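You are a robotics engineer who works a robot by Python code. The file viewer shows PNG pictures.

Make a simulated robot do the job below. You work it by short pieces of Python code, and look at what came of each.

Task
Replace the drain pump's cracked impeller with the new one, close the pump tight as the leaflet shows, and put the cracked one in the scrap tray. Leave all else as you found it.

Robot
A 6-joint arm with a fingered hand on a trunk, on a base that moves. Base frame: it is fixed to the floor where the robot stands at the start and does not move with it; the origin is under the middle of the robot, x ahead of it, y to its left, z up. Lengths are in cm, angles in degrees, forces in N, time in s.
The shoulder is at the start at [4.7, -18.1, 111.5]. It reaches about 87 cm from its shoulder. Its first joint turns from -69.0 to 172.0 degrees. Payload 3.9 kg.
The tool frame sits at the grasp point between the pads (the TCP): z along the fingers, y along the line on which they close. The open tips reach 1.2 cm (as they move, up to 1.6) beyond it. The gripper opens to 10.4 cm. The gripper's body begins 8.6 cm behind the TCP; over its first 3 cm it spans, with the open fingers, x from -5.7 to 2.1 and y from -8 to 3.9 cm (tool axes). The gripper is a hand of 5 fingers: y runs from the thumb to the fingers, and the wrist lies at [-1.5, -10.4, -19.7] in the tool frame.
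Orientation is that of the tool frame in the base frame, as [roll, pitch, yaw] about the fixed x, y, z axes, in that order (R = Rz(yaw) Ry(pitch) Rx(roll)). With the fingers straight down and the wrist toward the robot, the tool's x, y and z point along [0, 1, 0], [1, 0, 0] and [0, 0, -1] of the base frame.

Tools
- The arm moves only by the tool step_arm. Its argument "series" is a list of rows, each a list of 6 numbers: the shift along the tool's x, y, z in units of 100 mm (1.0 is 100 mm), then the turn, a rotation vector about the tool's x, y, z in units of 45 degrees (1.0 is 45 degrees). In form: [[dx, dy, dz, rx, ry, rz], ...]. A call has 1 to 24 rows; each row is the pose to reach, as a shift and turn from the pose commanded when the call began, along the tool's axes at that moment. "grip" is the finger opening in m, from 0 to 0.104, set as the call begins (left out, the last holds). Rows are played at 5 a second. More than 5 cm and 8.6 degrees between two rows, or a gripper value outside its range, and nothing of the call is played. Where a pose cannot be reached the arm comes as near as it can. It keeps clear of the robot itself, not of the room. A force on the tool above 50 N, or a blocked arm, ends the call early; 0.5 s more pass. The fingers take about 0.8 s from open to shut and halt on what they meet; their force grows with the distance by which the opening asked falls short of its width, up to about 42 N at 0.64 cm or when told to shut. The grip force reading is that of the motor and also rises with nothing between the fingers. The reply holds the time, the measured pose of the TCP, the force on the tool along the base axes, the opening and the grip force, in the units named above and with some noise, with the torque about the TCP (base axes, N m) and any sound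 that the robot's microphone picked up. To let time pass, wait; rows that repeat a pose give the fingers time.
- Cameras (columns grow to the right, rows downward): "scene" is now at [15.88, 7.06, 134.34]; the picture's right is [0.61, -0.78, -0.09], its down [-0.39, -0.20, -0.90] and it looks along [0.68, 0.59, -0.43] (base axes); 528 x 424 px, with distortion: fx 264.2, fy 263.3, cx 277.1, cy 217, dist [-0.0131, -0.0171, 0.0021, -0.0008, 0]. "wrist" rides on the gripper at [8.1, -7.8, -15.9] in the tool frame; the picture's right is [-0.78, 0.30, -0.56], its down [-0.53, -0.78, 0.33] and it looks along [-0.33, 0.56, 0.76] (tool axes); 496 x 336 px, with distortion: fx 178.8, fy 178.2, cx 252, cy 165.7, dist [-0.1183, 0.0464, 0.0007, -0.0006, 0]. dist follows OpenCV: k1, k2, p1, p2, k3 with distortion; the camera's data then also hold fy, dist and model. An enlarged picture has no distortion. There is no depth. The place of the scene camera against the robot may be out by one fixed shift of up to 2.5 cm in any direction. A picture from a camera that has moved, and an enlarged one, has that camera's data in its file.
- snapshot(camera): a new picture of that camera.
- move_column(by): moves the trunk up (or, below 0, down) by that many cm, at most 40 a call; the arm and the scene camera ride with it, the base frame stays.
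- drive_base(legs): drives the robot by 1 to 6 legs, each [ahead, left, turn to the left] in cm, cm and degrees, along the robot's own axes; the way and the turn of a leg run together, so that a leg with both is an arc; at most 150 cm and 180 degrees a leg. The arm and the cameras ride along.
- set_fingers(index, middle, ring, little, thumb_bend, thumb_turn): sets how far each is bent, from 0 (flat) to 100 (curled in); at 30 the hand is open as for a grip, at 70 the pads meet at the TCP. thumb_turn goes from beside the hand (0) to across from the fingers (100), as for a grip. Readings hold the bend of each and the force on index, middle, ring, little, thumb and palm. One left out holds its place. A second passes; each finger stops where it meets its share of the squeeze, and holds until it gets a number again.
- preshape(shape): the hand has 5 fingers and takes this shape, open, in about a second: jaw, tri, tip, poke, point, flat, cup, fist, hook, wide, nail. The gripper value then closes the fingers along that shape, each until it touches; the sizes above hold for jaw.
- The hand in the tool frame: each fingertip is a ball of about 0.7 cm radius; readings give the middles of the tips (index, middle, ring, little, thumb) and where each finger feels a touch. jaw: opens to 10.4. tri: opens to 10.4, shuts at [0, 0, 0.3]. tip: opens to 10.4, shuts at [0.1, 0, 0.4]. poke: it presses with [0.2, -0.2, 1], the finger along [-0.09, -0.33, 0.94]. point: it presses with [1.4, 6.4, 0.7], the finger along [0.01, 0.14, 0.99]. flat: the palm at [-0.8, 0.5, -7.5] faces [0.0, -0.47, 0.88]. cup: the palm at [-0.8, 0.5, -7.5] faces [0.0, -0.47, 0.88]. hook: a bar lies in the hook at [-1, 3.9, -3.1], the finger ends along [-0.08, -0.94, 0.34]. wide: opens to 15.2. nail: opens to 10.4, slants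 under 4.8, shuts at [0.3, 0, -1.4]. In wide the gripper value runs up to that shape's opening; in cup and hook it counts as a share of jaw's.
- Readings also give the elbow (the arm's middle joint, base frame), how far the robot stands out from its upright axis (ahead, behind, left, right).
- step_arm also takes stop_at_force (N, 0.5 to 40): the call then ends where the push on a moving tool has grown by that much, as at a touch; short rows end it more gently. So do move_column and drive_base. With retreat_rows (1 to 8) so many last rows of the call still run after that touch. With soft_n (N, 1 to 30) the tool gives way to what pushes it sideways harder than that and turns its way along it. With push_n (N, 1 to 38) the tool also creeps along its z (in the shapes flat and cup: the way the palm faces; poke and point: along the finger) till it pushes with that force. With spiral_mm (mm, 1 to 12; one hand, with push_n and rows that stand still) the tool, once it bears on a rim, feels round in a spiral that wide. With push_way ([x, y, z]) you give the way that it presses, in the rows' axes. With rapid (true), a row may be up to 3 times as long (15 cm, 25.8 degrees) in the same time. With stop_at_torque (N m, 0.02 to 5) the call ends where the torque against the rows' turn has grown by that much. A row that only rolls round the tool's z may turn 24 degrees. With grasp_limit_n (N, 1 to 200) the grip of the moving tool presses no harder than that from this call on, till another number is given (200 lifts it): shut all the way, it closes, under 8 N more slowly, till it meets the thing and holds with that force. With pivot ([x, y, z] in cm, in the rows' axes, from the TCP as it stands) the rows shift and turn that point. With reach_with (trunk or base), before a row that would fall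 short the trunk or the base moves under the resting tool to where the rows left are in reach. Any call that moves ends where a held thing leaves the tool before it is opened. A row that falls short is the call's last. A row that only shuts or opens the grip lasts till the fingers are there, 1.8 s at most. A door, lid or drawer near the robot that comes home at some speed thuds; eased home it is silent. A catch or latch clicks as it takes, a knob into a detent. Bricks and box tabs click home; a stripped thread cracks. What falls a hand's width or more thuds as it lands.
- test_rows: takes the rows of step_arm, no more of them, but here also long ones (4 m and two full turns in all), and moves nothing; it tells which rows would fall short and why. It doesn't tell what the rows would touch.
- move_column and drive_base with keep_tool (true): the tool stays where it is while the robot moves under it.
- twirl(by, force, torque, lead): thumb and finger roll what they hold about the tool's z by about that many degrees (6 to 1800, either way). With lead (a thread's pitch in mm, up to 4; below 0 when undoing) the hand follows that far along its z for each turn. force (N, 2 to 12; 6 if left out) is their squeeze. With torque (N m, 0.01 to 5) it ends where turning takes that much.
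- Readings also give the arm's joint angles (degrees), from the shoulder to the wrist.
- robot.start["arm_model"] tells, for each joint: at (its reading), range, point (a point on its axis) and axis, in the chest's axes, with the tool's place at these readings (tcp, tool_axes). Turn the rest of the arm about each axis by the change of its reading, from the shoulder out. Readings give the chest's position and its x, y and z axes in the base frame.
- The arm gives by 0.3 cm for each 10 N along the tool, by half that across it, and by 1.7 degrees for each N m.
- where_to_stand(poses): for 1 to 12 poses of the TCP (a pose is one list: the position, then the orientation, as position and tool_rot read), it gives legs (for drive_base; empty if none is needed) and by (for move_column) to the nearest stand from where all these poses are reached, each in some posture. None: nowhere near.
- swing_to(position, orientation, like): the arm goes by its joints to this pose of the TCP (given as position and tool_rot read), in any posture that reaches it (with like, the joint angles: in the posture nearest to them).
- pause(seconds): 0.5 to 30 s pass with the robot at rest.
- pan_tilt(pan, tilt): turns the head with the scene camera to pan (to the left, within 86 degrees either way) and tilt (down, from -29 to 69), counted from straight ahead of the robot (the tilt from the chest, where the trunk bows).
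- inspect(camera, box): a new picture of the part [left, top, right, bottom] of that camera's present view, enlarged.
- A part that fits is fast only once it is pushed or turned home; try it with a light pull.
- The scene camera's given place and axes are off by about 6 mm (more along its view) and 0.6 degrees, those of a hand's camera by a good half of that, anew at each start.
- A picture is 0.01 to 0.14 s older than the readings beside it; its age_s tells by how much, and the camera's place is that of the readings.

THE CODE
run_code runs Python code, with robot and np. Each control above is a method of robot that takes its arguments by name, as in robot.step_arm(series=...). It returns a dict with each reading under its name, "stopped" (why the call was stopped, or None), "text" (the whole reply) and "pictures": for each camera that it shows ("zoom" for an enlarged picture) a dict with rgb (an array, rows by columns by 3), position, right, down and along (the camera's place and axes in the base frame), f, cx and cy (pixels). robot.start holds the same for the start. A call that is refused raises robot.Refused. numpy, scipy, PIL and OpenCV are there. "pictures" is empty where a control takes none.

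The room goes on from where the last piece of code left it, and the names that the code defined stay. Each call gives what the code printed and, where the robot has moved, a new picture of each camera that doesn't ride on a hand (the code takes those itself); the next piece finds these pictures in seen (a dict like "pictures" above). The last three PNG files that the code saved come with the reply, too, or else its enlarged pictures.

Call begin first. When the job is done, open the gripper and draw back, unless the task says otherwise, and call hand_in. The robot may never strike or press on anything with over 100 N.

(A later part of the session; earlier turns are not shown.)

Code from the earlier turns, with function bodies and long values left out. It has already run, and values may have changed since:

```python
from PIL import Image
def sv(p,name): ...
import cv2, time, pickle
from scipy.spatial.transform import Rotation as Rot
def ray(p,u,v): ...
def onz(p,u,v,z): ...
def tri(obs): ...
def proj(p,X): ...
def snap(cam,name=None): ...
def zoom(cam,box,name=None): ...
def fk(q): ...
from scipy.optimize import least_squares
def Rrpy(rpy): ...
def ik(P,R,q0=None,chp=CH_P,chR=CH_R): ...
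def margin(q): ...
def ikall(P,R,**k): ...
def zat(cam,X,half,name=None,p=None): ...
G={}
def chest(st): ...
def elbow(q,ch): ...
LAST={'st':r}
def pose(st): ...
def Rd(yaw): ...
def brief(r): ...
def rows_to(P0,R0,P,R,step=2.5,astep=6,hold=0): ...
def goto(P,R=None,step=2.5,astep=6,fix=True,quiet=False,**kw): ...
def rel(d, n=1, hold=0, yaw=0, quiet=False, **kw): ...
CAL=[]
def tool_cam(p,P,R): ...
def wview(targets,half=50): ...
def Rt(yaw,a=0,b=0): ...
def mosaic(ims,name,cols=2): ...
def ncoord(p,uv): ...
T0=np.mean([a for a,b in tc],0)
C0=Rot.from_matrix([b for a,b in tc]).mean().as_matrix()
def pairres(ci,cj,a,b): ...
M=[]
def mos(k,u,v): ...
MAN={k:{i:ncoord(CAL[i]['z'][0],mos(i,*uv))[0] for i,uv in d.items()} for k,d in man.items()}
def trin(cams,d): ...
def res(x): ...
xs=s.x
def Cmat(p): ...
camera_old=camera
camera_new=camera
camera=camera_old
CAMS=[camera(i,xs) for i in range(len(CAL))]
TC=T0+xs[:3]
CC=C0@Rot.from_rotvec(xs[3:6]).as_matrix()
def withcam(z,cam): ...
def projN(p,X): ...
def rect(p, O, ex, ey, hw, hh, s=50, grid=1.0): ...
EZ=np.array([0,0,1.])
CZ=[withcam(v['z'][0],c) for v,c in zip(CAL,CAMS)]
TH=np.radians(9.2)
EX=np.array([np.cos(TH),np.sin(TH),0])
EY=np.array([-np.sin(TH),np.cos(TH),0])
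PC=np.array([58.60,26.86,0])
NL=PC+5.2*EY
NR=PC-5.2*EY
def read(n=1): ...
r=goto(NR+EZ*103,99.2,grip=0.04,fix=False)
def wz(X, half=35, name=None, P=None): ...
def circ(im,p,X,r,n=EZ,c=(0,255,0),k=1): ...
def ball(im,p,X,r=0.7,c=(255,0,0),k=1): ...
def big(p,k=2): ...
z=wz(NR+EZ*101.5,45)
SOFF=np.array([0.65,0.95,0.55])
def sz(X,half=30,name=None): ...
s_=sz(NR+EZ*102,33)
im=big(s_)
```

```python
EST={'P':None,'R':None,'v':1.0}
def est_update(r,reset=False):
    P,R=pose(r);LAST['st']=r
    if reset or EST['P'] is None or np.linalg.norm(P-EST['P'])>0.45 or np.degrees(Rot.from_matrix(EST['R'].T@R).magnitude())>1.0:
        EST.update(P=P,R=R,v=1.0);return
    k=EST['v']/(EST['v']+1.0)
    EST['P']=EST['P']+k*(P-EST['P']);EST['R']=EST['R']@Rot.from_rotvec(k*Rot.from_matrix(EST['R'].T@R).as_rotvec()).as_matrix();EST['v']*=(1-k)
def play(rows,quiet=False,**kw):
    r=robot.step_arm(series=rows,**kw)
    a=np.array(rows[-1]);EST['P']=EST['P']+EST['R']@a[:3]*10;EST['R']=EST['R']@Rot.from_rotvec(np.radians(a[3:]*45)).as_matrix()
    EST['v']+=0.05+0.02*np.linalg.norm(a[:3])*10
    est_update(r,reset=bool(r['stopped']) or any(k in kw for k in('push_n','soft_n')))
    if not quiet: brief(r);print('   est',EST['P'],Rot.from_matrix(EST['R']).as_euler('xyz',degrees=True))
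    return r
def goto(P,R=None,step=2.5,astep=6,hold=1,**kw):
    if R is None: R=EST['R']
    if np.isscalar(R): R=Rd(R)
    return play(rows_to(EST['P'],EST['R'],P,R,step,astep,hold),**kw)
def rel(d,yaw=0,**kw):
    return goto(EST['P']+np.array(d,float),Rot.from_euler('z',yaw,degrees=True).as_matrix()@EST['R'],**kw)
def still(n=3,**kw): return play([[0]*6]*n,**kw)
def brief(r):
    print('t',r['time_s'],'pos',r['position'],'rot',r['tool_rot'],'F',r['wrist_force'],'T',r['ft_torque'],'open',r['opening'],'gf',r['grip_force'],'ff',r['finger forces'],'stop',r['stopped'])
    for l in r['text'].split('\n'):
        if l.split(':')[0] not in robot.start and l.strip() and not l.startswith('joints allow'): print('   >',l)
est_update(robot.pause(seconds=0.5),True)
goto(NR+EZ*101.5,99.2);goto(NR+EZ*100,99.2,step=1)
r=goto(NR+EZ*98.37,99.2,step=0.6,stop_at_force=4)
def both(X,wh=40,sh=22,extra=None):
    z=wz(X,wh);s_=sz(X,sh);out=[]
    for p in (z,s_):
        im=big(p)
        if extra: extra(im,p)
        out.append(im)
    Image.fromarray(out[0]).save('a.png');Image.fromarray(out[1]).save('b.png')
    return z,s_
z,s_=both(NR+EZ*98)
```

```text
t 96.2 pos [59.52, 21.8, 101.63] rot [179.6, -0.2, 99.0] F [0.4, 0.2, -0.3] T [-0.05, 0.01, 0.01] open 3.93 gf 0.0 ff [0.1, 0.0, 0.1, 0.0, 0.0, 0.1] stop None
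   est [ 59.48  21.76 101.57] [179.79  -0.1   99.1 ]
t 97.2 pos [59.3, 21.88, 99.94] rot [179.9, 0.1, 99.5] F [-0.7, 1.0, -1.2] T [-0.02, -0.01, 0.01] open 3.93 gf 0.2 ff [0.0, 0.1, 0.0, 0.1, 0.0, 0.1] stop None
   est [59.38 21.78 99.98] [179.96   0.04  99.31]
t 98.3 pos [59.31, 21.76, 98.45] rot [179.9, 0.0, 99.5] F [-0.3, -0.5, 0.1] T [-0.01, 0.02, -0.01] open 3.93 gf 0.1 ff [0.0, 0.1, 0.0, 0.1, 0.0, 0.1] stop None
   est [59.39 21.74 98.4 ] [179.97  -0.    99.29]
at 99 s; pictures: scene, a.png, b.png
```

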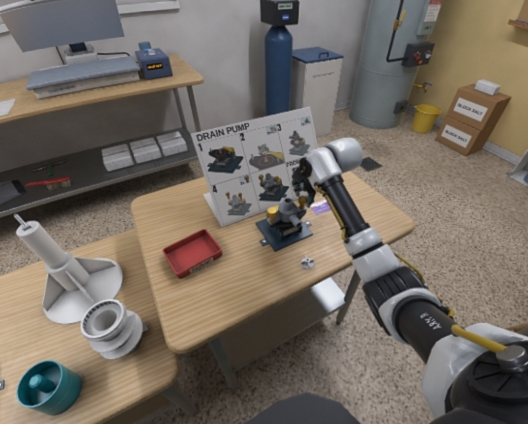

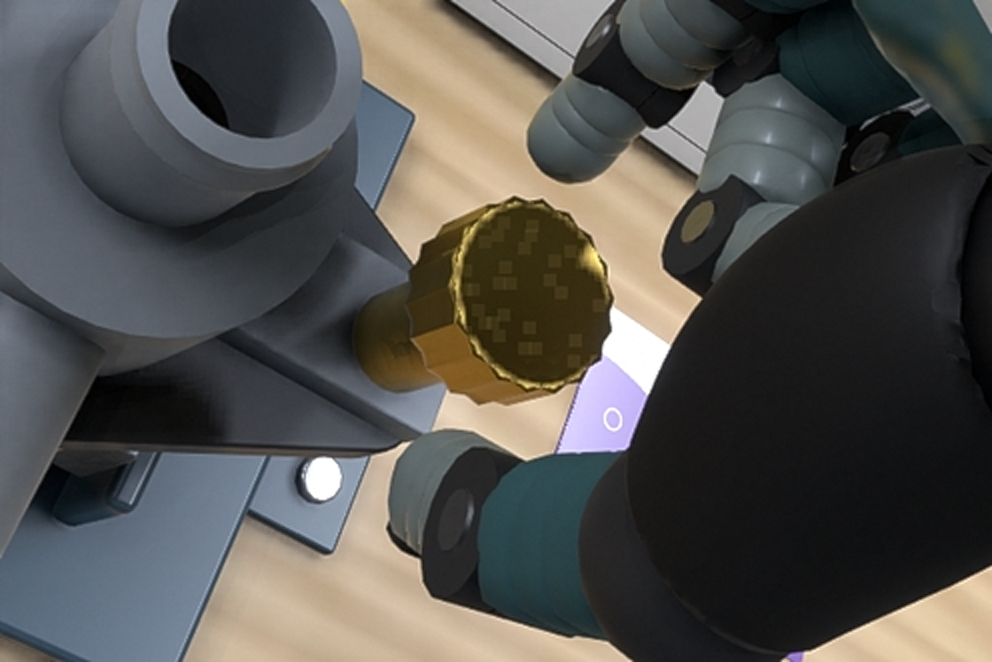

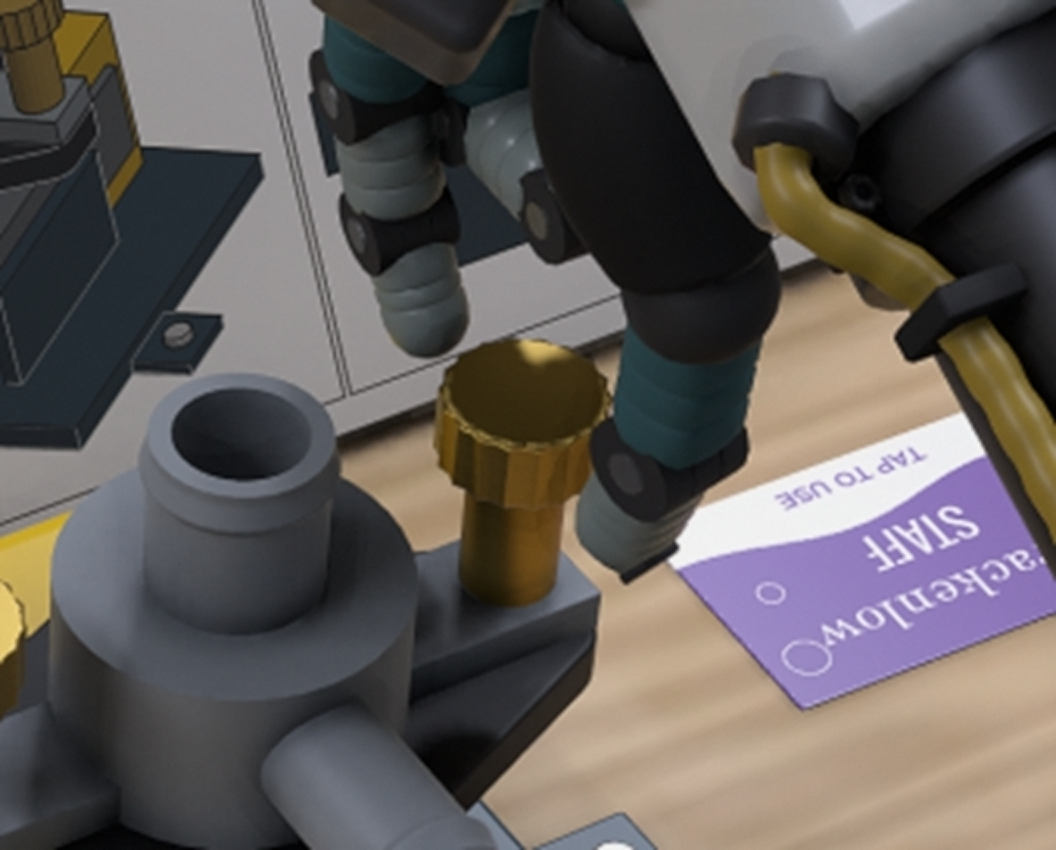

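```python
r=still(4,grip=0.0,grasp_limit_n=8);print(r['fingertips']);print(r['text'])
z0=wz(NR+EZ*98,40,'c.png')
r=robot.twirl(by=-360,force=8,lead=-1.0);print(r['text']);est_update(r,True)
z,s_=both(NR+EZ*98)
```

```text
t 101.1 pos [59.29, 21.75, 98.45] rot [179.9, 0.1, 99.4] F [-1.5, -1.0, 0.4] T [0.02, -0.02, -0.03] open 2.06 gf 8.2 ff [6.8, 0.1, 0.0, 0.0, 8.5, 0.1] stop None
   > mean force: [-0.63, 0.0, 0.02]
   > touch: [[0.12, 1.4, 0.45], -, -, -, [-0.02, -1.3, 0.29]]
   est [59.37 21.74 98.41] [179.95   0.03  99.32]
[[-0.05, 1.71, 0.41], [-0.89, -0.34, -5.83], [-2.53, -0.64, -6.5], [-3.71, -0.66, -7.03], [-0.04, -1.86, 0.3]]
time_s: 101.1
position: [59.29, 21.75, 98.45]
tool_rot: [179.9, 0.1, 99.4]
wrist_force: [-1.5, -1.0, 0.4]
mean force: [-0.63, 0.0, 0.02]
ft_torque: [0.02, -0.02, -0.03]
opening: 2.06
grip_force: 8.2
shape: tip
bend: [61.0, 100.0, 100.0, 100.0, 62.0, 100.0]
finger forces: [6.8, 0.1, 0.0, 0.0, 8.5, 0.1]
fingertips: [[-0.05, 1.71, 0.41], [-0.89, -0.34, -5.83], [-2.53, -0.64, -6.5], [-3.71, -0.66, -7.03], [-0.04, -1.86, 0.3]]
touch: [[0.12, 1.4, 0.45], -, -, -, [-0.02, -1.3, 0.29]]
joint angles: [29.3, 28.4, 0.0, 87.9, 28.3, -79.9, -1.2]
elbow: [20.29, 22.48, 107.42]
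joints allow a turn about the tool's z of: [130.0, -70.0]
trunk travel left (down, up): [-41.4, 4.3]
robot x, y, heading: [-3.14, 52.77, 9.4]
stands out: [60.9, 29.4, 29.4, 47.2]
chest position: [-5.72, 51.9, 131.13]
chest axes: [[0.9864, 0.1645, -0.0069], [-0.1645, 0.9864, 0.0033], [0.0074, -0.0021, 1.0]]
head pan, tilt: [-29.9, 45.0]
time_s: 152.4
position: [59.36, 21.81, 98.64]
tool_rot: [-179.6, 0.1, 99.0]
wrist_force: [-0.4, -0.5, -0.7]
mean force: [0.39, 0.2, -0.35]
ft_torque: [-0.01, 0.02, 0.05]
opening: 2.97
grip_force: 0.0
shape: tip
bend: [58.0, 93.0, 95.0, 97.0, 58.0, 100.0]
finger forces: [0.1, 0.1, 0.1, 0.1, 0.0, 0.0]
fingertips: [[0.07, 2.19, 0.45], [-0.75, -0.36, -4.68], [-2.44, -0.65, -5.6], [-3.72, -0.64, -6.3], [-0.01, -2.27, 0.25]]
joint angles: [29.6, 28.3, 0.0, 87.9, 28.0, -80.7, -0.6]
elbow: [20.17, 22.4, 107.2]
trunk travel left (down, up): [-41.3, 4.4]
robot x, y, heading: [-3.14, 52.77, 9.4]
stands out: [61.1, 29.4, 29.4, 47.2]
chest position: [-5.69, 51.91, 131.13]
chest axes: [[0.9863, 0.1645, -0.0071], [-0.1645, 0.9864, 0.0033], [0.0076, -0.002, 1.0]]
head pan, tilt: [-29.9, 45.0]
fingers rolled: -360.0
strokes: 5
at 153 s; pictures: scene, c.png, a.png, b.png
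```

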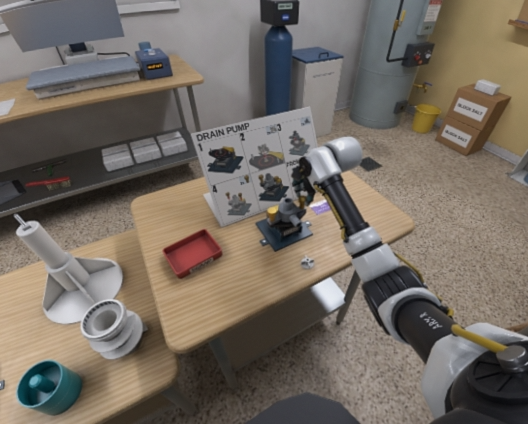

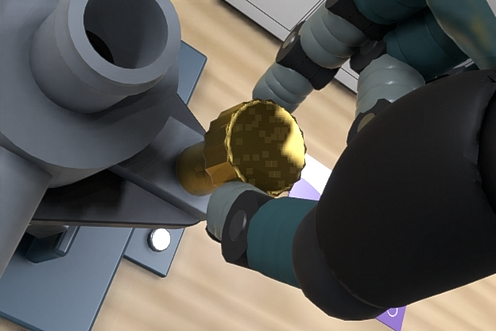

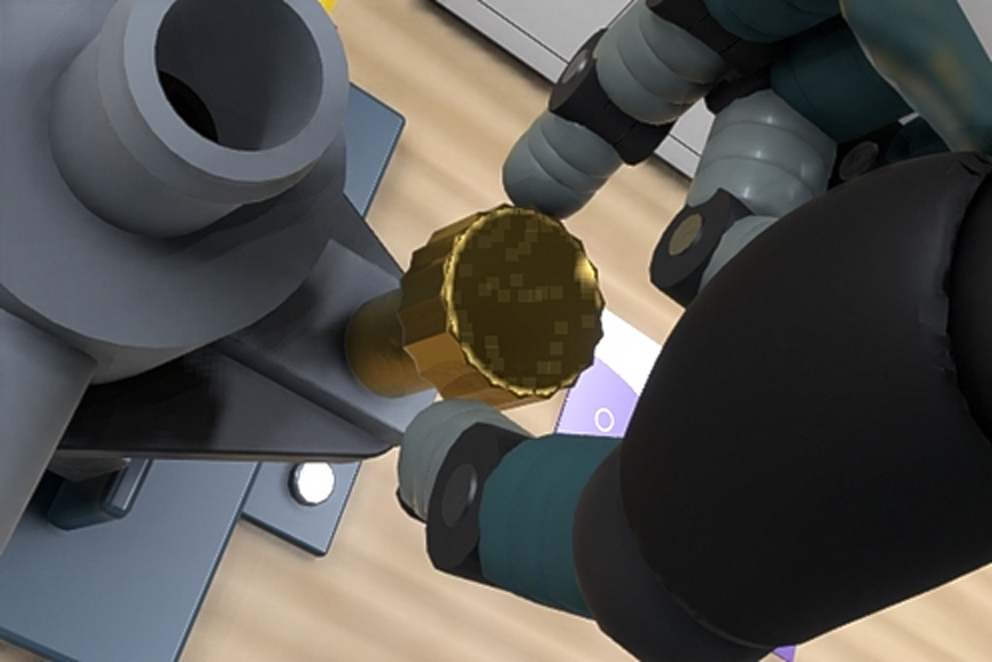

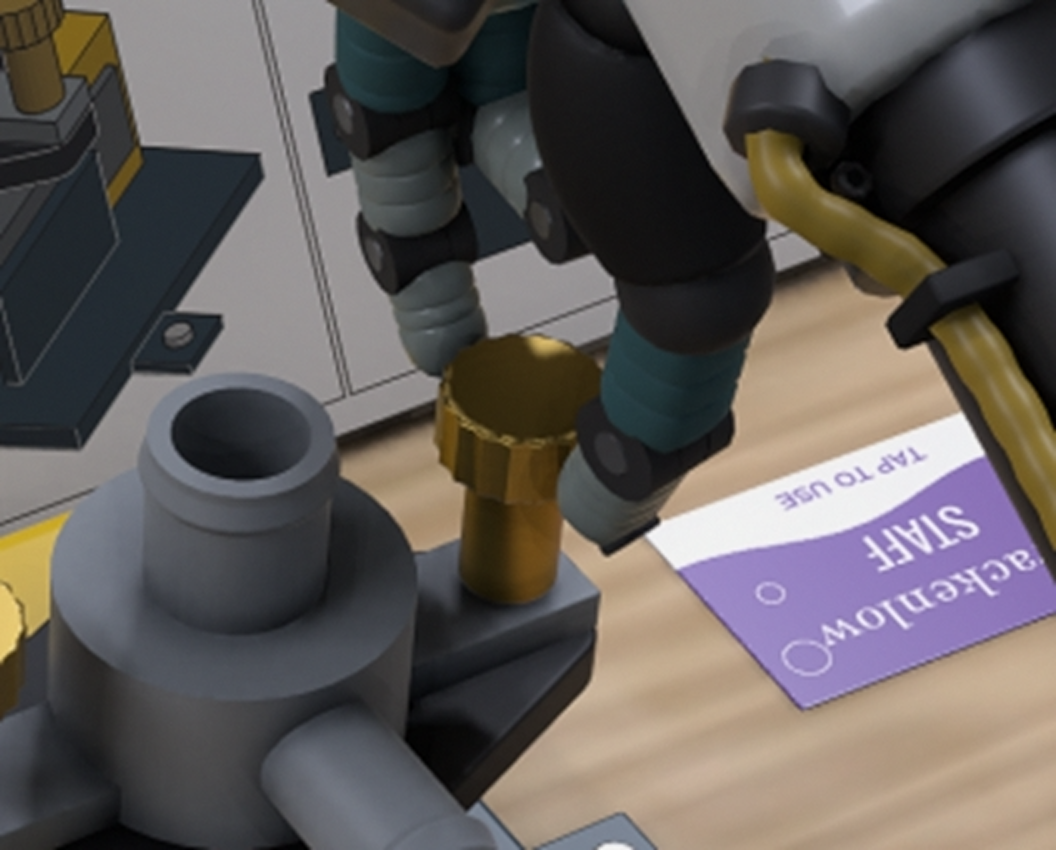

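```python
sA=sz(NR+EZ*97,14)
r=robot.twirl(by=-1080,force=8,lead=-1.0);brief(r);est_update(r,True)
sB=sz(NR+EZ*97,14)
mosaic([rect(p,NR+EZ*97,-EY,EZ,2.5,3.5,100,0.5) for p in (sA,sB)],'a.png')
```

```text
t 219.6 pos [59.45, 21.82, 98.8] rot [-179.9, -0.3, 148.3] F [-0.3, -0.6, 0.3] T [0.0, 0.0, 0.01] open 3.26 gf 0.0 ff [0.1, 0.0, 0.0, 0.0, 0.0, 0.0] stop None
   > mean force: [0.04, 0.26, -0.25]
   > fingers rolled: -530.0
   > strokes: 6
at 220 s; pictures: scene, a.png
```

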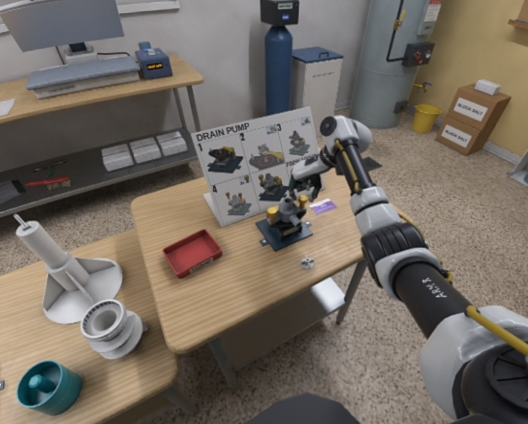

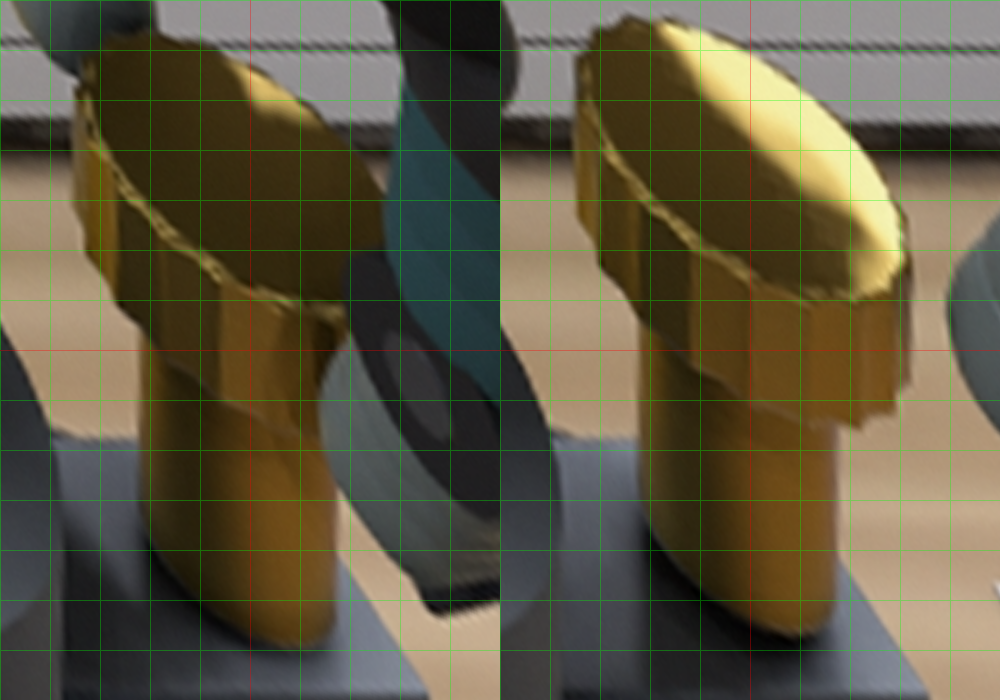

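```python
print(r['text'][-300:])
def undo(N,ztcp,yaw,by=-1080,force=8):
    goto(N+EZ*ztcp,yaw,quiet=True)
    r=robot.twirl(by=by,force=force,lead=-1.0);brief(r);est_update(r,True);return r
r=undo(NR,98.37+0.25,90)
sB=sz(NR+EZ*97,14)
mosaic([rect(p,NR+EZ*97,-EY,EZ,2.5,3.5,100,0.5) for p in (sA,sB)],'a.png')
```

```text
eft (down, up): [-41.3, 4.4]
robot x, y, heading: [-3.14, 52.77, 9.4]
stands out: [62.8, 29.4, 29.4, 55.0]
chest position: [-5.65, 51.88, 131.13]
chest axes: [[0.9863, 0.1645, -0.0074], [-0.1645, 0.9864, 0.0035], [0.0079, -0.0022, 1.0]]
head pan, tilt: [-29.9, 45.0]
fingers rolled: -530.0
strokes: 6
t 290.1 pos [59.22, 21.72, 98.78] rot [-179.8, -0.4, 150.1] F [-0.2, 0.2, -0.7] T [-0.01, -0.01, -0.01] open 3.15 gf 0.1 ff [0.0, 0.0, 0.0, 0.1, 0.1, 0.0] stop None
   > mean force: [-0.14, 0.07, -0.14]
   > fingers rolled: -540.0
   > strokes: 6
at 290 s; pictures: scene, a.png
```

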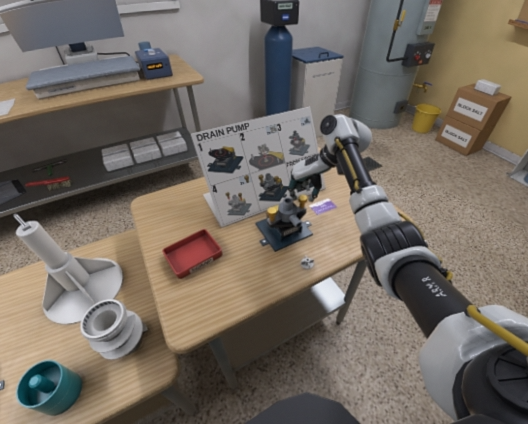

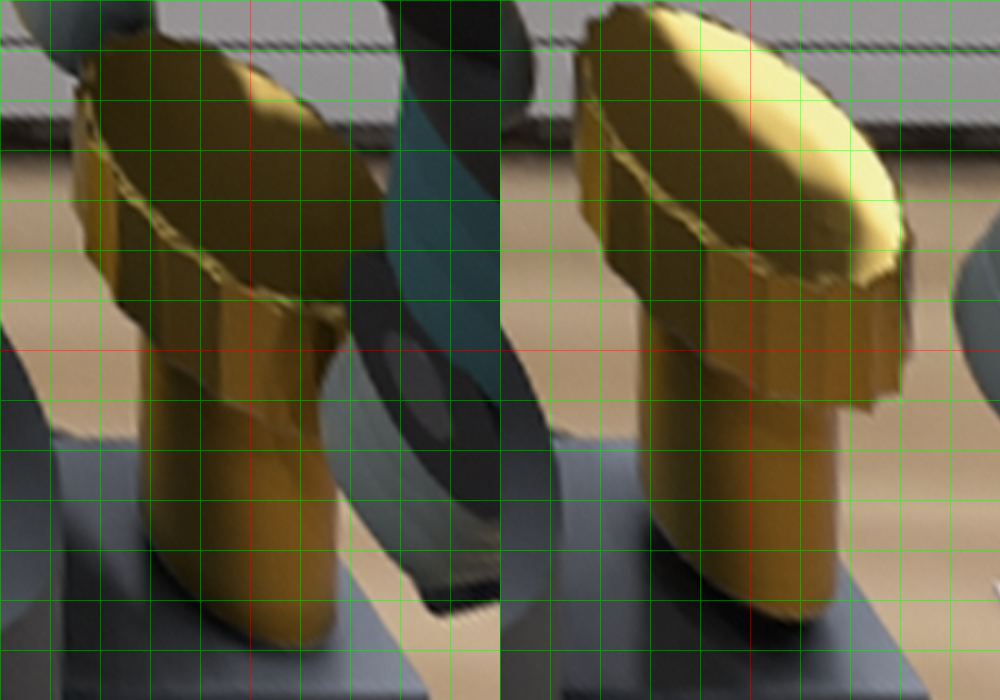

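```python
tot=1430
for k in range(2):
    r=undo(NR,98.37+tot/3600,90);tot+=abs(r['fingers rolled'])
    if r['grip_force']>1 or r['stopped']: break
print(tot)
sB=sz(NR+EZ*97.5,14)
mosaic([rect(p,NR+EZ*97,-EY,EZ,2.5,4.5,100,0.5) for p in (sA,sB)],'a.png')
```

```text
t 321.6 pos [59.58, 21.95, 99.55] rot [-179.8, -0.1, 150.3] F [-0.3, 0.1, -2.1] T [0.02, -0.02, 0.01] open 2.48 gf 8.0 ff [6.1, 0.0, 0.1, 0.1, 6.2, 0.0] stop it has come off its thread and is still held
   > touch: [[0.01, 1.29, 0.41], -, -, -, [0.15, -1.32, 0.25]]
   > fingers rolled: -240.0
   > strokes: 3
1670.0
at 322 s; pictures: scene, a.png
```

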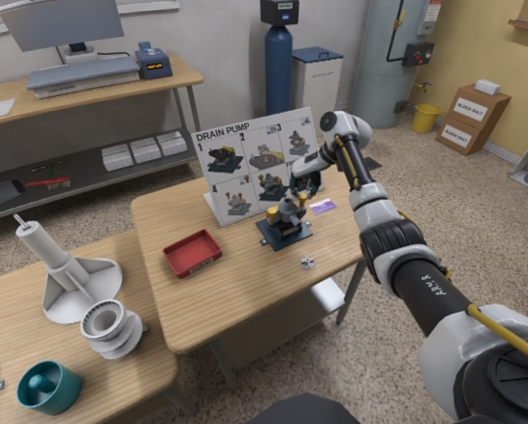

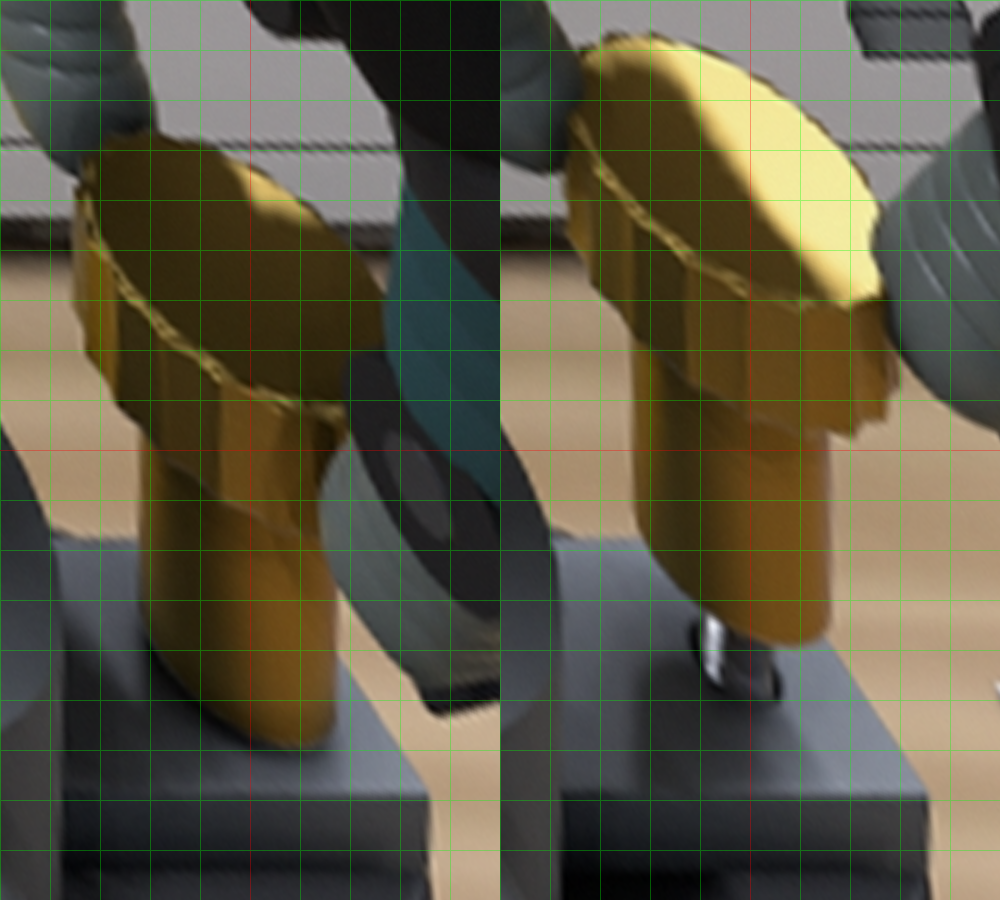

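```python
r=rel([0,0,1.2],step=0.3);r=rel([0,0,2.5],step=0.6)
print(r['fingertips'])
z,s_=both(EST['P']-EZ*3.5,45,25)
```

```text
t 322.9 pos [59.61, 21.88, 100.94] rot [-179.8, -0.1, 150.3] F [0.2, 0.1, -0.4] T [-0.01, -0.01, 0.01] open 2.48 gf 8.2 ff [6.1, 0.0, 0.0, 0.0, 6.2, 0.0] stop None
   > touch: [[0.01, 1.26, 0.44], -, -, -, [0.1, -1.26, 0.22]]
   est [ 59.6   21.91 100.85] [-179.8   -0.1  150.3]
t 324.2 pos [59.46, 21.97, 103.32] rot [-179.8, -0.1, 150.3] F [-1.0, 0.2, -0.8] T [0.0, -0.04, 0.01] open 2.48 gf 8.4 ff [6.1, 0.0, 0.1, 0.1, 6.1, 0.0] stop None
   > touch: [[0.01, 1.31, 0.43], -, -, -, [0.08, -1.31, 0.13]]
   est [ 59.54  21.94 103.34] [-179.8   -0.1  150.3]
[[-0.08, 1.67, 0.38], [-0.83, -0.21, -5.78], [-2.45, -0.44, -6.55], [-3.69, -0.62, -7.14], [0.0, -1.92, 0.23]]
at 325 s; pictures: scene, a.png, b.png
```

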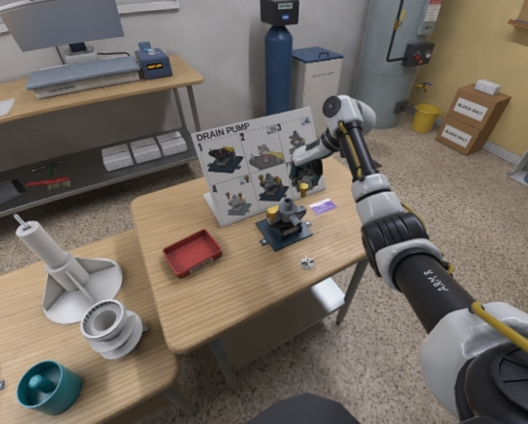

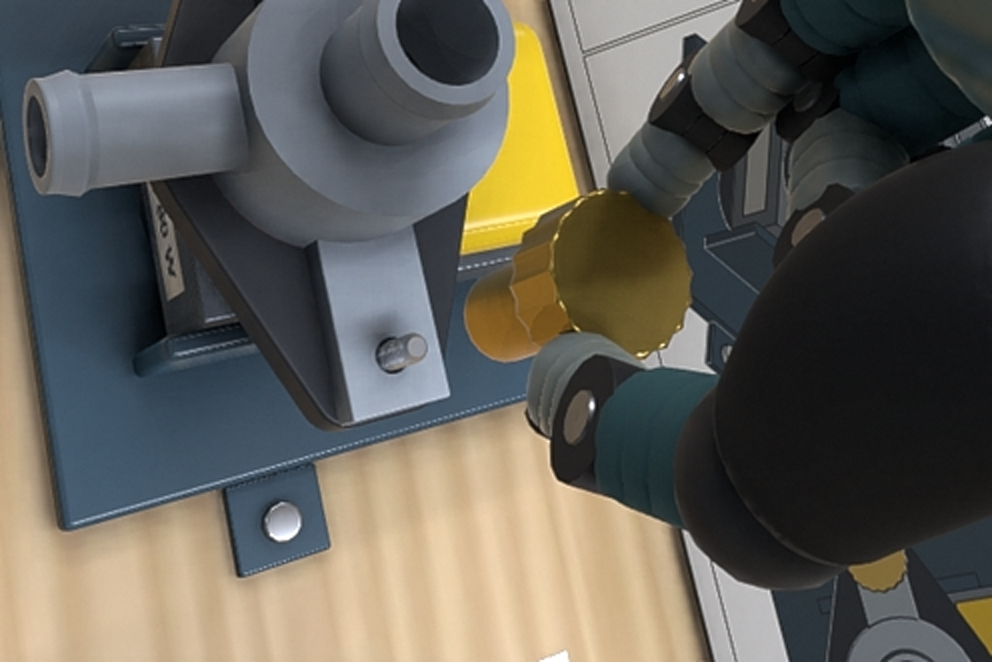

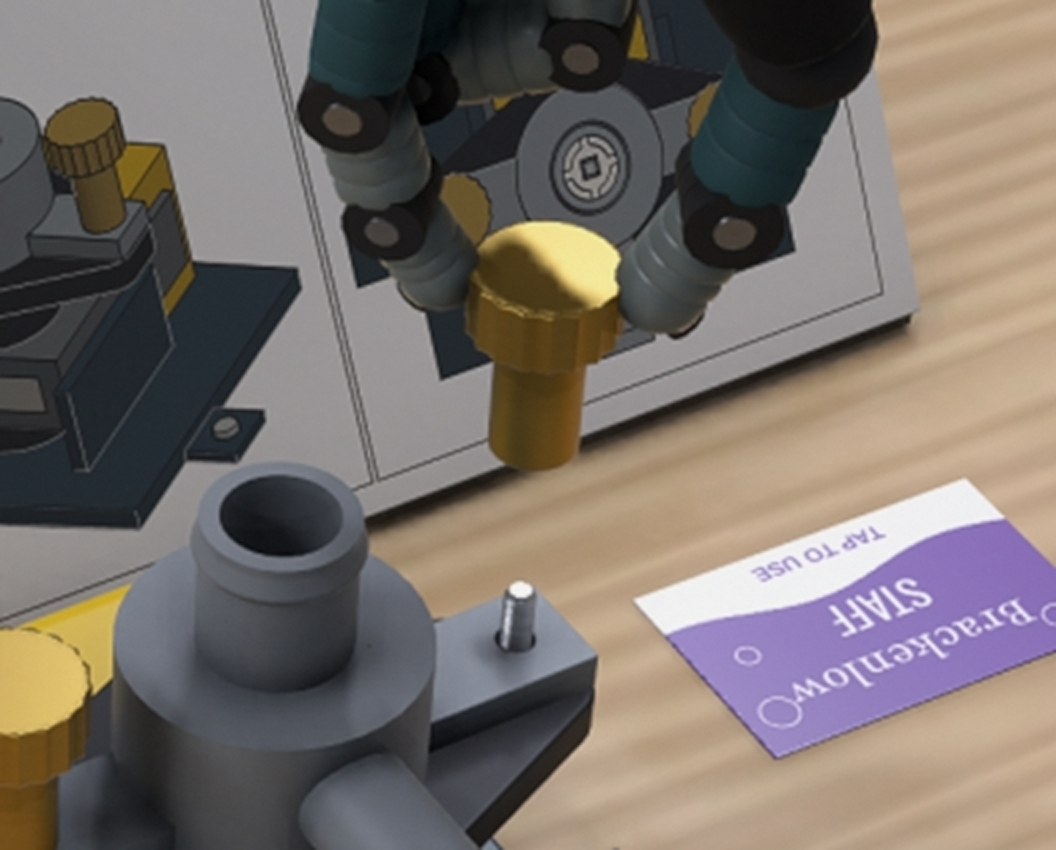

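```python
def ab(X): d=np.array(X)-PC;return np.array([d@EX,d@EY,X[2]])
def W(a,b,z): return PC+a*EX+b*EY+z*EZ
print([ab(onz(s_,u/2,v/2,86.2)) for u,v in [(635,598),(967,478),(777,758)]])
print('stud top',ab(tri([(z,414/2-.25,348/2-.25),(s_,519/2-.25,590/2-.25)])[0]),tri([(z,414/2,348/2),(s_,519/2,590/2)])[1])
print('nut top',tri([(z,622/2,273/2),(s_,547/2,268/2)]),z['P'])
ch=chest(LAST['st'])
for a,b,zz in [(-10,10,89.7),(-10,15,89.7),(-11,-11,89.7),(-11,-17,89.7),(-8,-17,91),(-8,-29,91),(-13,1,88),(5,29,92),(0,25,92)]:
    print(a,b,[(yaw,round(margin(q)),round(e,1),int(q[1])) for yaw in (80,99,130,150) for q,e in [ik(W(a,b,zz),Rd(yaw),[20,30,0,100,30,-80,0],**ch)]])
```

```text
[array([  7.14, -13.51,  86.2 ]), array([  6.74, -21.99,  86.2 ]), array([  1.73, -13.31,  86.2 ])]
stud top [-0.15 -4.95 96.22] [0.01, 0.01]
nut top (array([ 59.29,  21.96, 103.55]), [0.0, 0.0]) [ 59.45  21.96 103.29]
-10 10 [(80, 22, np.float64(0.0), -1), (99, 29, np.float64(0.0), 6), (130, 34, np.float64(0.0), 18), (150, 28, np.float64(0.0), 22)]
-10 15 [(80, 11, np.float64(0.0), -11), (99, 18, np.float64(0.0), -5), (130, 30, np.float64(0.0), 7), (150, 24, np.float64(0.0), 12)]
-11 -11 [(80, 45, np.float64(0.0), 40), (99, 47, np.float64(0.0), 47), (130, 50, np.float64(0.0), 50), (150, 35, np.float64(0.0), 46)]
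-11 -17 [(80, 53, np.float64(0.0), 47), (99, 57, np.float64(0.0), 52), (130, 47, np.float64(0.0), 51), (150, 30, np.float64(0.0), 47)]
-8 -17 [(80, 53, np.float64(0.0), 43), (99, 56, np.float64(0.0), 47), (130, 42, np.float64(0.0), 47), (150, 28, np.float64(0.0), 42)]
-8 -29 [(80, 54, np.float64(0.0), 47), (99, 39, np.float64(0.0), 48), (130, 19, np.float64(2.9), 47), (150, 19, np.float64(5.1), 47)]
-13 1 [(80, 34, np.float64(0.0), 19), (99, 33, np.float64(0.0), 28), (130, 38, np.float64(0.0), 38), (150, 39, np.float64(0.0), 39)]
5 29 [(80, 0, np.float64(0.0), -22), (99, 3, np.float64(0.0), -20), (130, 10, np.float64(0.0), -13), (150, 14, np.float64(0.0), -9)]
0 25 [(80, 1, np.float64(0.0), -22), (99, 4, np.float64(0.0), -18), (130, 13, np.float64(0.0), -10), (150, 17, np.float64(0.0), -5)]
at 325 s; pictures: none, as the robot has not moved
```

```python
PKR=W(-11,-11,0)
goto(PKR+EZ*103,140,step=2,astep=4);goto(PKR+EZ*91,140,step=2)
z,s_=both(EST['P']-EZ*2,45,22)
r=rel([0,0,-2.2],step=0.1,hold=0,stop_at_force=2.5)
r=still(4)
z,s_=both(EST['P']-EZ*2,45,22)
```

```text
t 327.0 pos [49.46, 14.17, 103.07] rot [-179.9, 0.0, 140.3] F [-0.5, 0.3, -0.7] T [-0.01, 0.0, 0.0] open 2.35 gf 8.0 ff [6.3, 0.0, 0.0, 0.0, 6.2, 0.0] stop None
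   > touch: [[0.03, 1.38, 0.4], -, -, -, [-0.03, -1.33, 0.3]]
   est [ 49.48  14.21 103.03] [-179.96    0.    140.12]
t 329.0 pos [49.35, 14.31, 90.98] rot [-180.0, -0.1, 139.9] F [-0.4, 0.0, -0.9] T [0.01, -0.01, 0.05] open 2.35 gf 8.3 ff [6.2, 0.1, 0.1, 0.0, 6.2, 0.0] stop None
   > touch: [[-0.08, 1.31, 0.41], -, -, -, [0.03, -1.32, 0.3]]
   est [49.44 14.27 90.99] [180.    -0.04 139.96]
t 332.9 pos [49.35, 14.01, 89.88] rot [-180.0, 0.0, 139.9] F [-0.3, -0.6, 0.4] T [-0.05, 0.0, -0.02] open 2.35 gf 7.9 ff [6.5, 0.1, 0.0, 0.1, 6.4, 0.0] stop stopped in row 14: the force on the tool changed by as much as was asked; the commanded pose now lies on the row's line, as far along as the tool got
   > touch: [[0.04, 1.34, 0.4], -, -, -, [0.04, -1.3, 0.31]]
   > stopped in row 14: the force on the tool changed by as much as was asked; the commanded pose now lies on the row's line, as far along as the tool got
   est [49.35 14.01 89.88] [180.    0.  139.9]
t 333.9 pos [49.35, 14.01, 89.87] rot [-180.0, 0.0, 139.9] F [0.6, 0.5, 0.3] T [0.03, -0.01, -0.02] open 2.48 gf 8.1 ff [6.8, 0.0, 0.1, 0.1, 6.5, 0.0] stop None
   > mean force: [0.18, -0.01, 0.04]
   > touch: [[0.04, 1.33, 0.36], -, -, -, [0.01, -1.29, 0.22]]
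   est [49.35 14.01 89.87] [180.    0.  139.9]
at 334 s; pictures: scene, a.png, b.png
```

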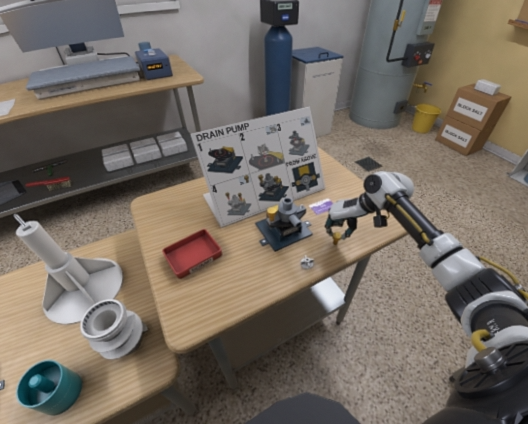

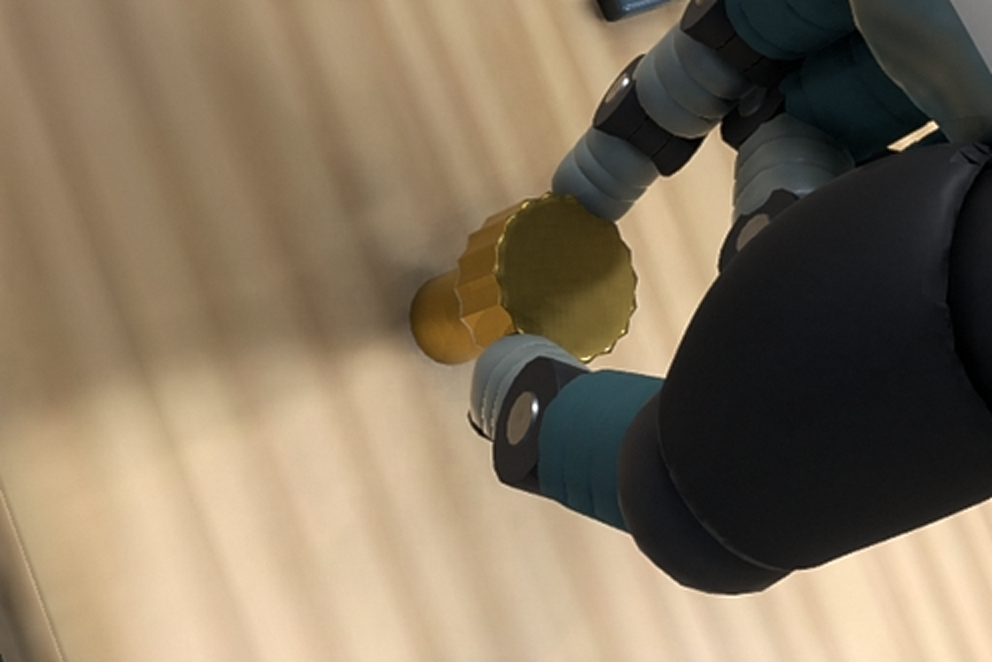

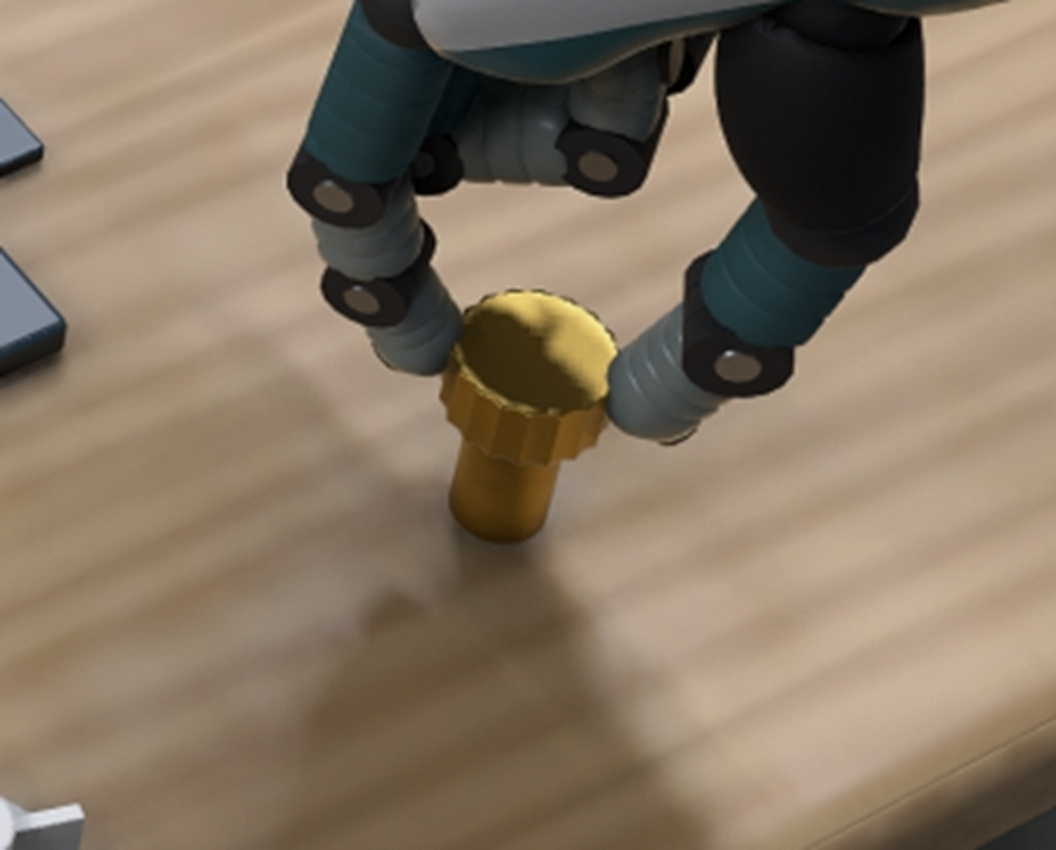

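```python
r=robot.pause(seconds=2);brief(r)
r=still(4,grip=0.029);r=still(4,grip=0.042)
z,s_=both(EST['P']-EZ*2,45,22)
PKR_top=tri([(z,0,0),(s_,0,0)])
```

```text
t 336.4 pos [49.34, 14.0, 89.89] rot [-180.0, 0.0, 139.8] F [-0.4, 0.2, -0.1] T [0.02, -0.01, -0.04] open 2.33 gf 8.6 ff [6.4, 0.0, 0.0, 0.1, 6.5, 0.0] stop None
   > mean force: [-0.13, -0.07, 0.37]
   > touch: [[-0.04, 1.32, 0.35], -, -, -, [0.07, -1.3, 0.26]]
t 337.8 pos [49.36, 14.04, 89.83] rot [-180.0, 0.0, 139.8] F [-1.0, -0.2, -0.2] T [-0.03, -0.01, 0.0] open 2.7 gf 0.1 ff [0.0, 0.0, 0.1, 0.0, 0.1, 0.0] stop None
   > mean force: [-0.33, 0.13, 0.24]
   est [49.35 14.02 89.86] [-180.      0.    139.86]
t 339.2 pos [49.36, 14.04, 89.83] rot [-180.0, 0.0, 139.8] F [-0.8, -0.1, -0.4] T [-0.01, 0.0, 0.0] open 4.21 gf 0.0 ff [0.0, 0.0, 0.1, 0.0, 0.1, 0.0] stop None
   > mean force: [0.21, -0.06, -0.24]
   est [49.36 14.03 89.85] [180.     0.   139.85]
at 340 s; pictures: scene, a.png, b.png
```

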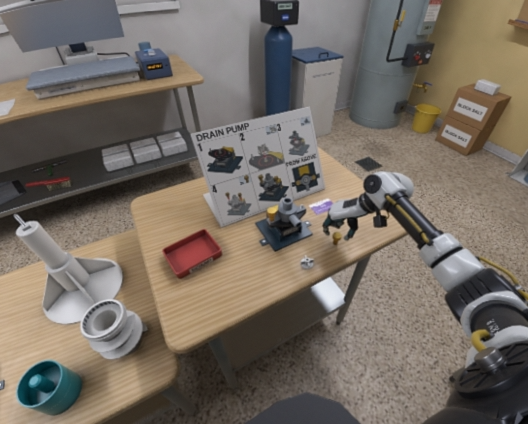

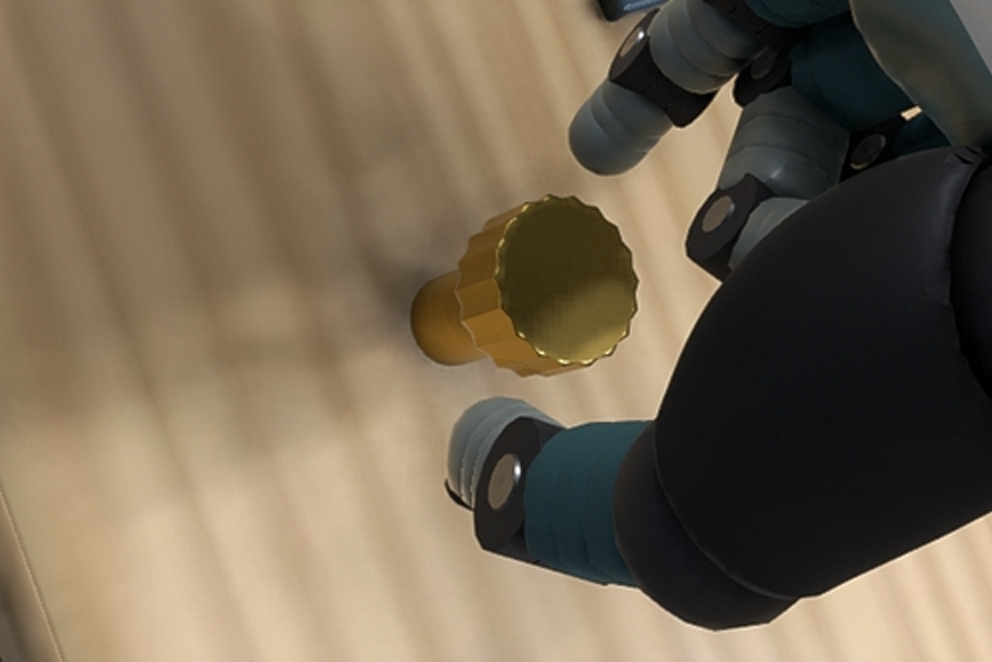

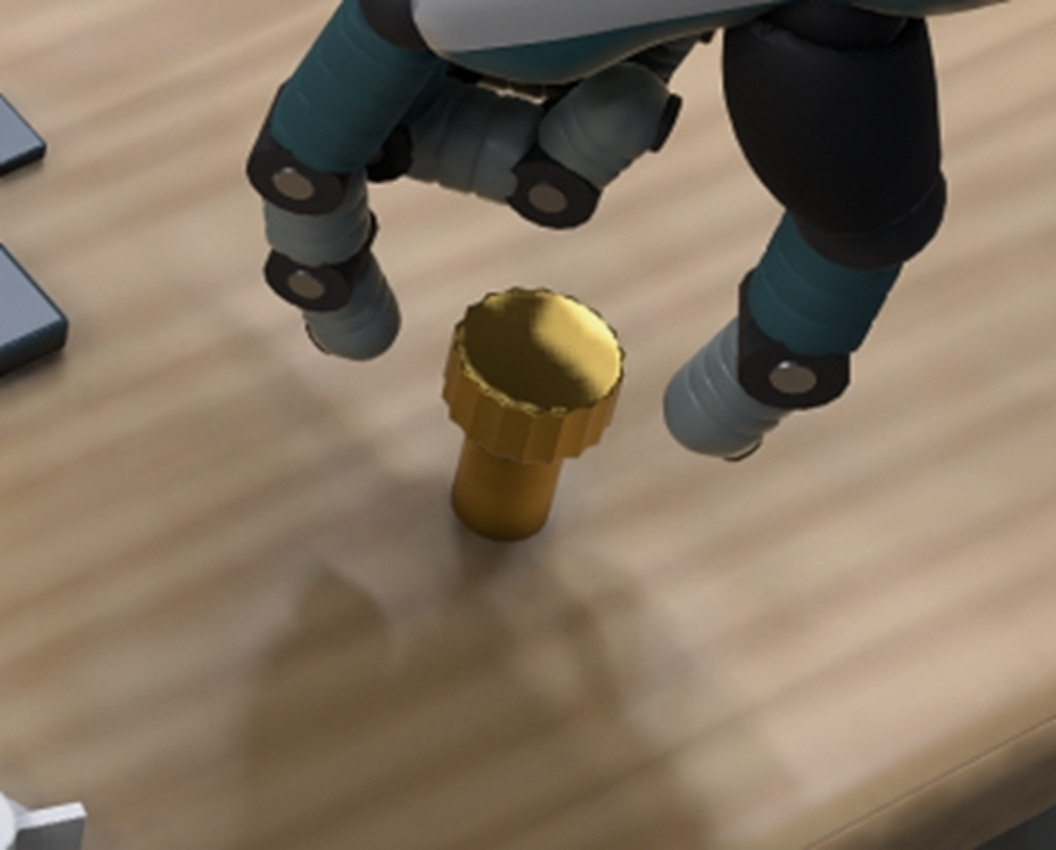

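```python
REFNUT=z; PKR_pose=(EST['P'].copy(),EST['R'].copy())
rel([0,0,4],step=0.8,quiet=True);goto(PKR+EZ*104,120,quiet=True)
goto(NL+EZ*104,99.2);goto(NL+EZ*101,99.2,step=1,grip=0.04)
r=goto(NL+EZ*98.37,99.2,step=0.6,stop_at_force=4);print(r['text'])
z,s_=both(NL+EZ*98,45,22)
```

```text
t 345.7 pos [58.1, 32.05, 104.01] rot [-180.0, -0.1, 99.1] F [-0.7, -0.4, 0.6] T [0.0, 0.0, 0.01] open 4.21 gf 0.1 ff [0.0, 0.0, 0.0, 0.1, 0.1, 0.0] stop None
   est [ 57.92  32.02 104.  ] [180.    -0.04  99.16]
t 347.4 pos [57.78, 32.07, 101.09] rot [-180.0, -0.1, 99.1] F [-0.3, -0.1, -0.1] T [0.01, -0.02, -0.01] open 4.11 gf 0.1 ff [0.1, 0.1, 0.0, 0.0, 0.1, 0.0] stop None
   est [ 57.77  32.02 101.03] [180.    -0.04  99.16]
t 348.9 pos [57.8, 32.05, 98.39] rot [-179.9, 0.0, 99.1] F [-0.3, -0.1, 0.1] T [0.01, 0.0, -0.01] open 4.11 gf 0.0 ff [0.0, 0.0, 0.0, 0.0, 0.0, 0.0] stop None
   est [57.78 32.01 98.38] [-179.97   -0.     99.17]
time_s: 348.9
position: [57.8, 32.05, 98.39]
tool_rot: [-179.9, 0.0, 99.1]
wrist_force: [-0.3, -0.1, 0.1]
ft_torque: [0.01, 0.0, -0.01]
opening: 4.11
grip_force: 0.0
shape: tip
bend: [54.0, 93.0, 95.0, 96.0, 54.0, 100.0]
finger forces: [0.0, 0.0, 0.0, 0.0, 0.0, 0.0]
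fingertips: [[-0.08, 2.71, 0.49], [-0.82, -0.39, -4.71], [-2.52, -0.66, -5.52], [-3.72, -0.84, -6.26], [-0.08, -2.82, 0.33]]
joint angles: [28.4, 13.0, 0.0, 95.3, 12.5, -86.2, 1.5]
elbow: [19.65, 30.55, 104.06]
joints allow a turn about the tool's z of: [140.0, -100.0]
trunk travel left (down, up): [-41.3, 4.4]
robot x, y, heading: [-3.14, 52.77, 9.4]
stands out: [61.7, 29.4, 29.4, 36.9]
chest position: [-5.62, 52.08, 131.05]
chest axes: [[0.9863, 0.1645, -0.0072], [-0.1645, 0.9864, 0.0026], [0.0076, -0.0014, 1.0]]
head pan, tilt: [-29.9, 45.0]
at 349 s; pictures: scene, a.png, b.png
```

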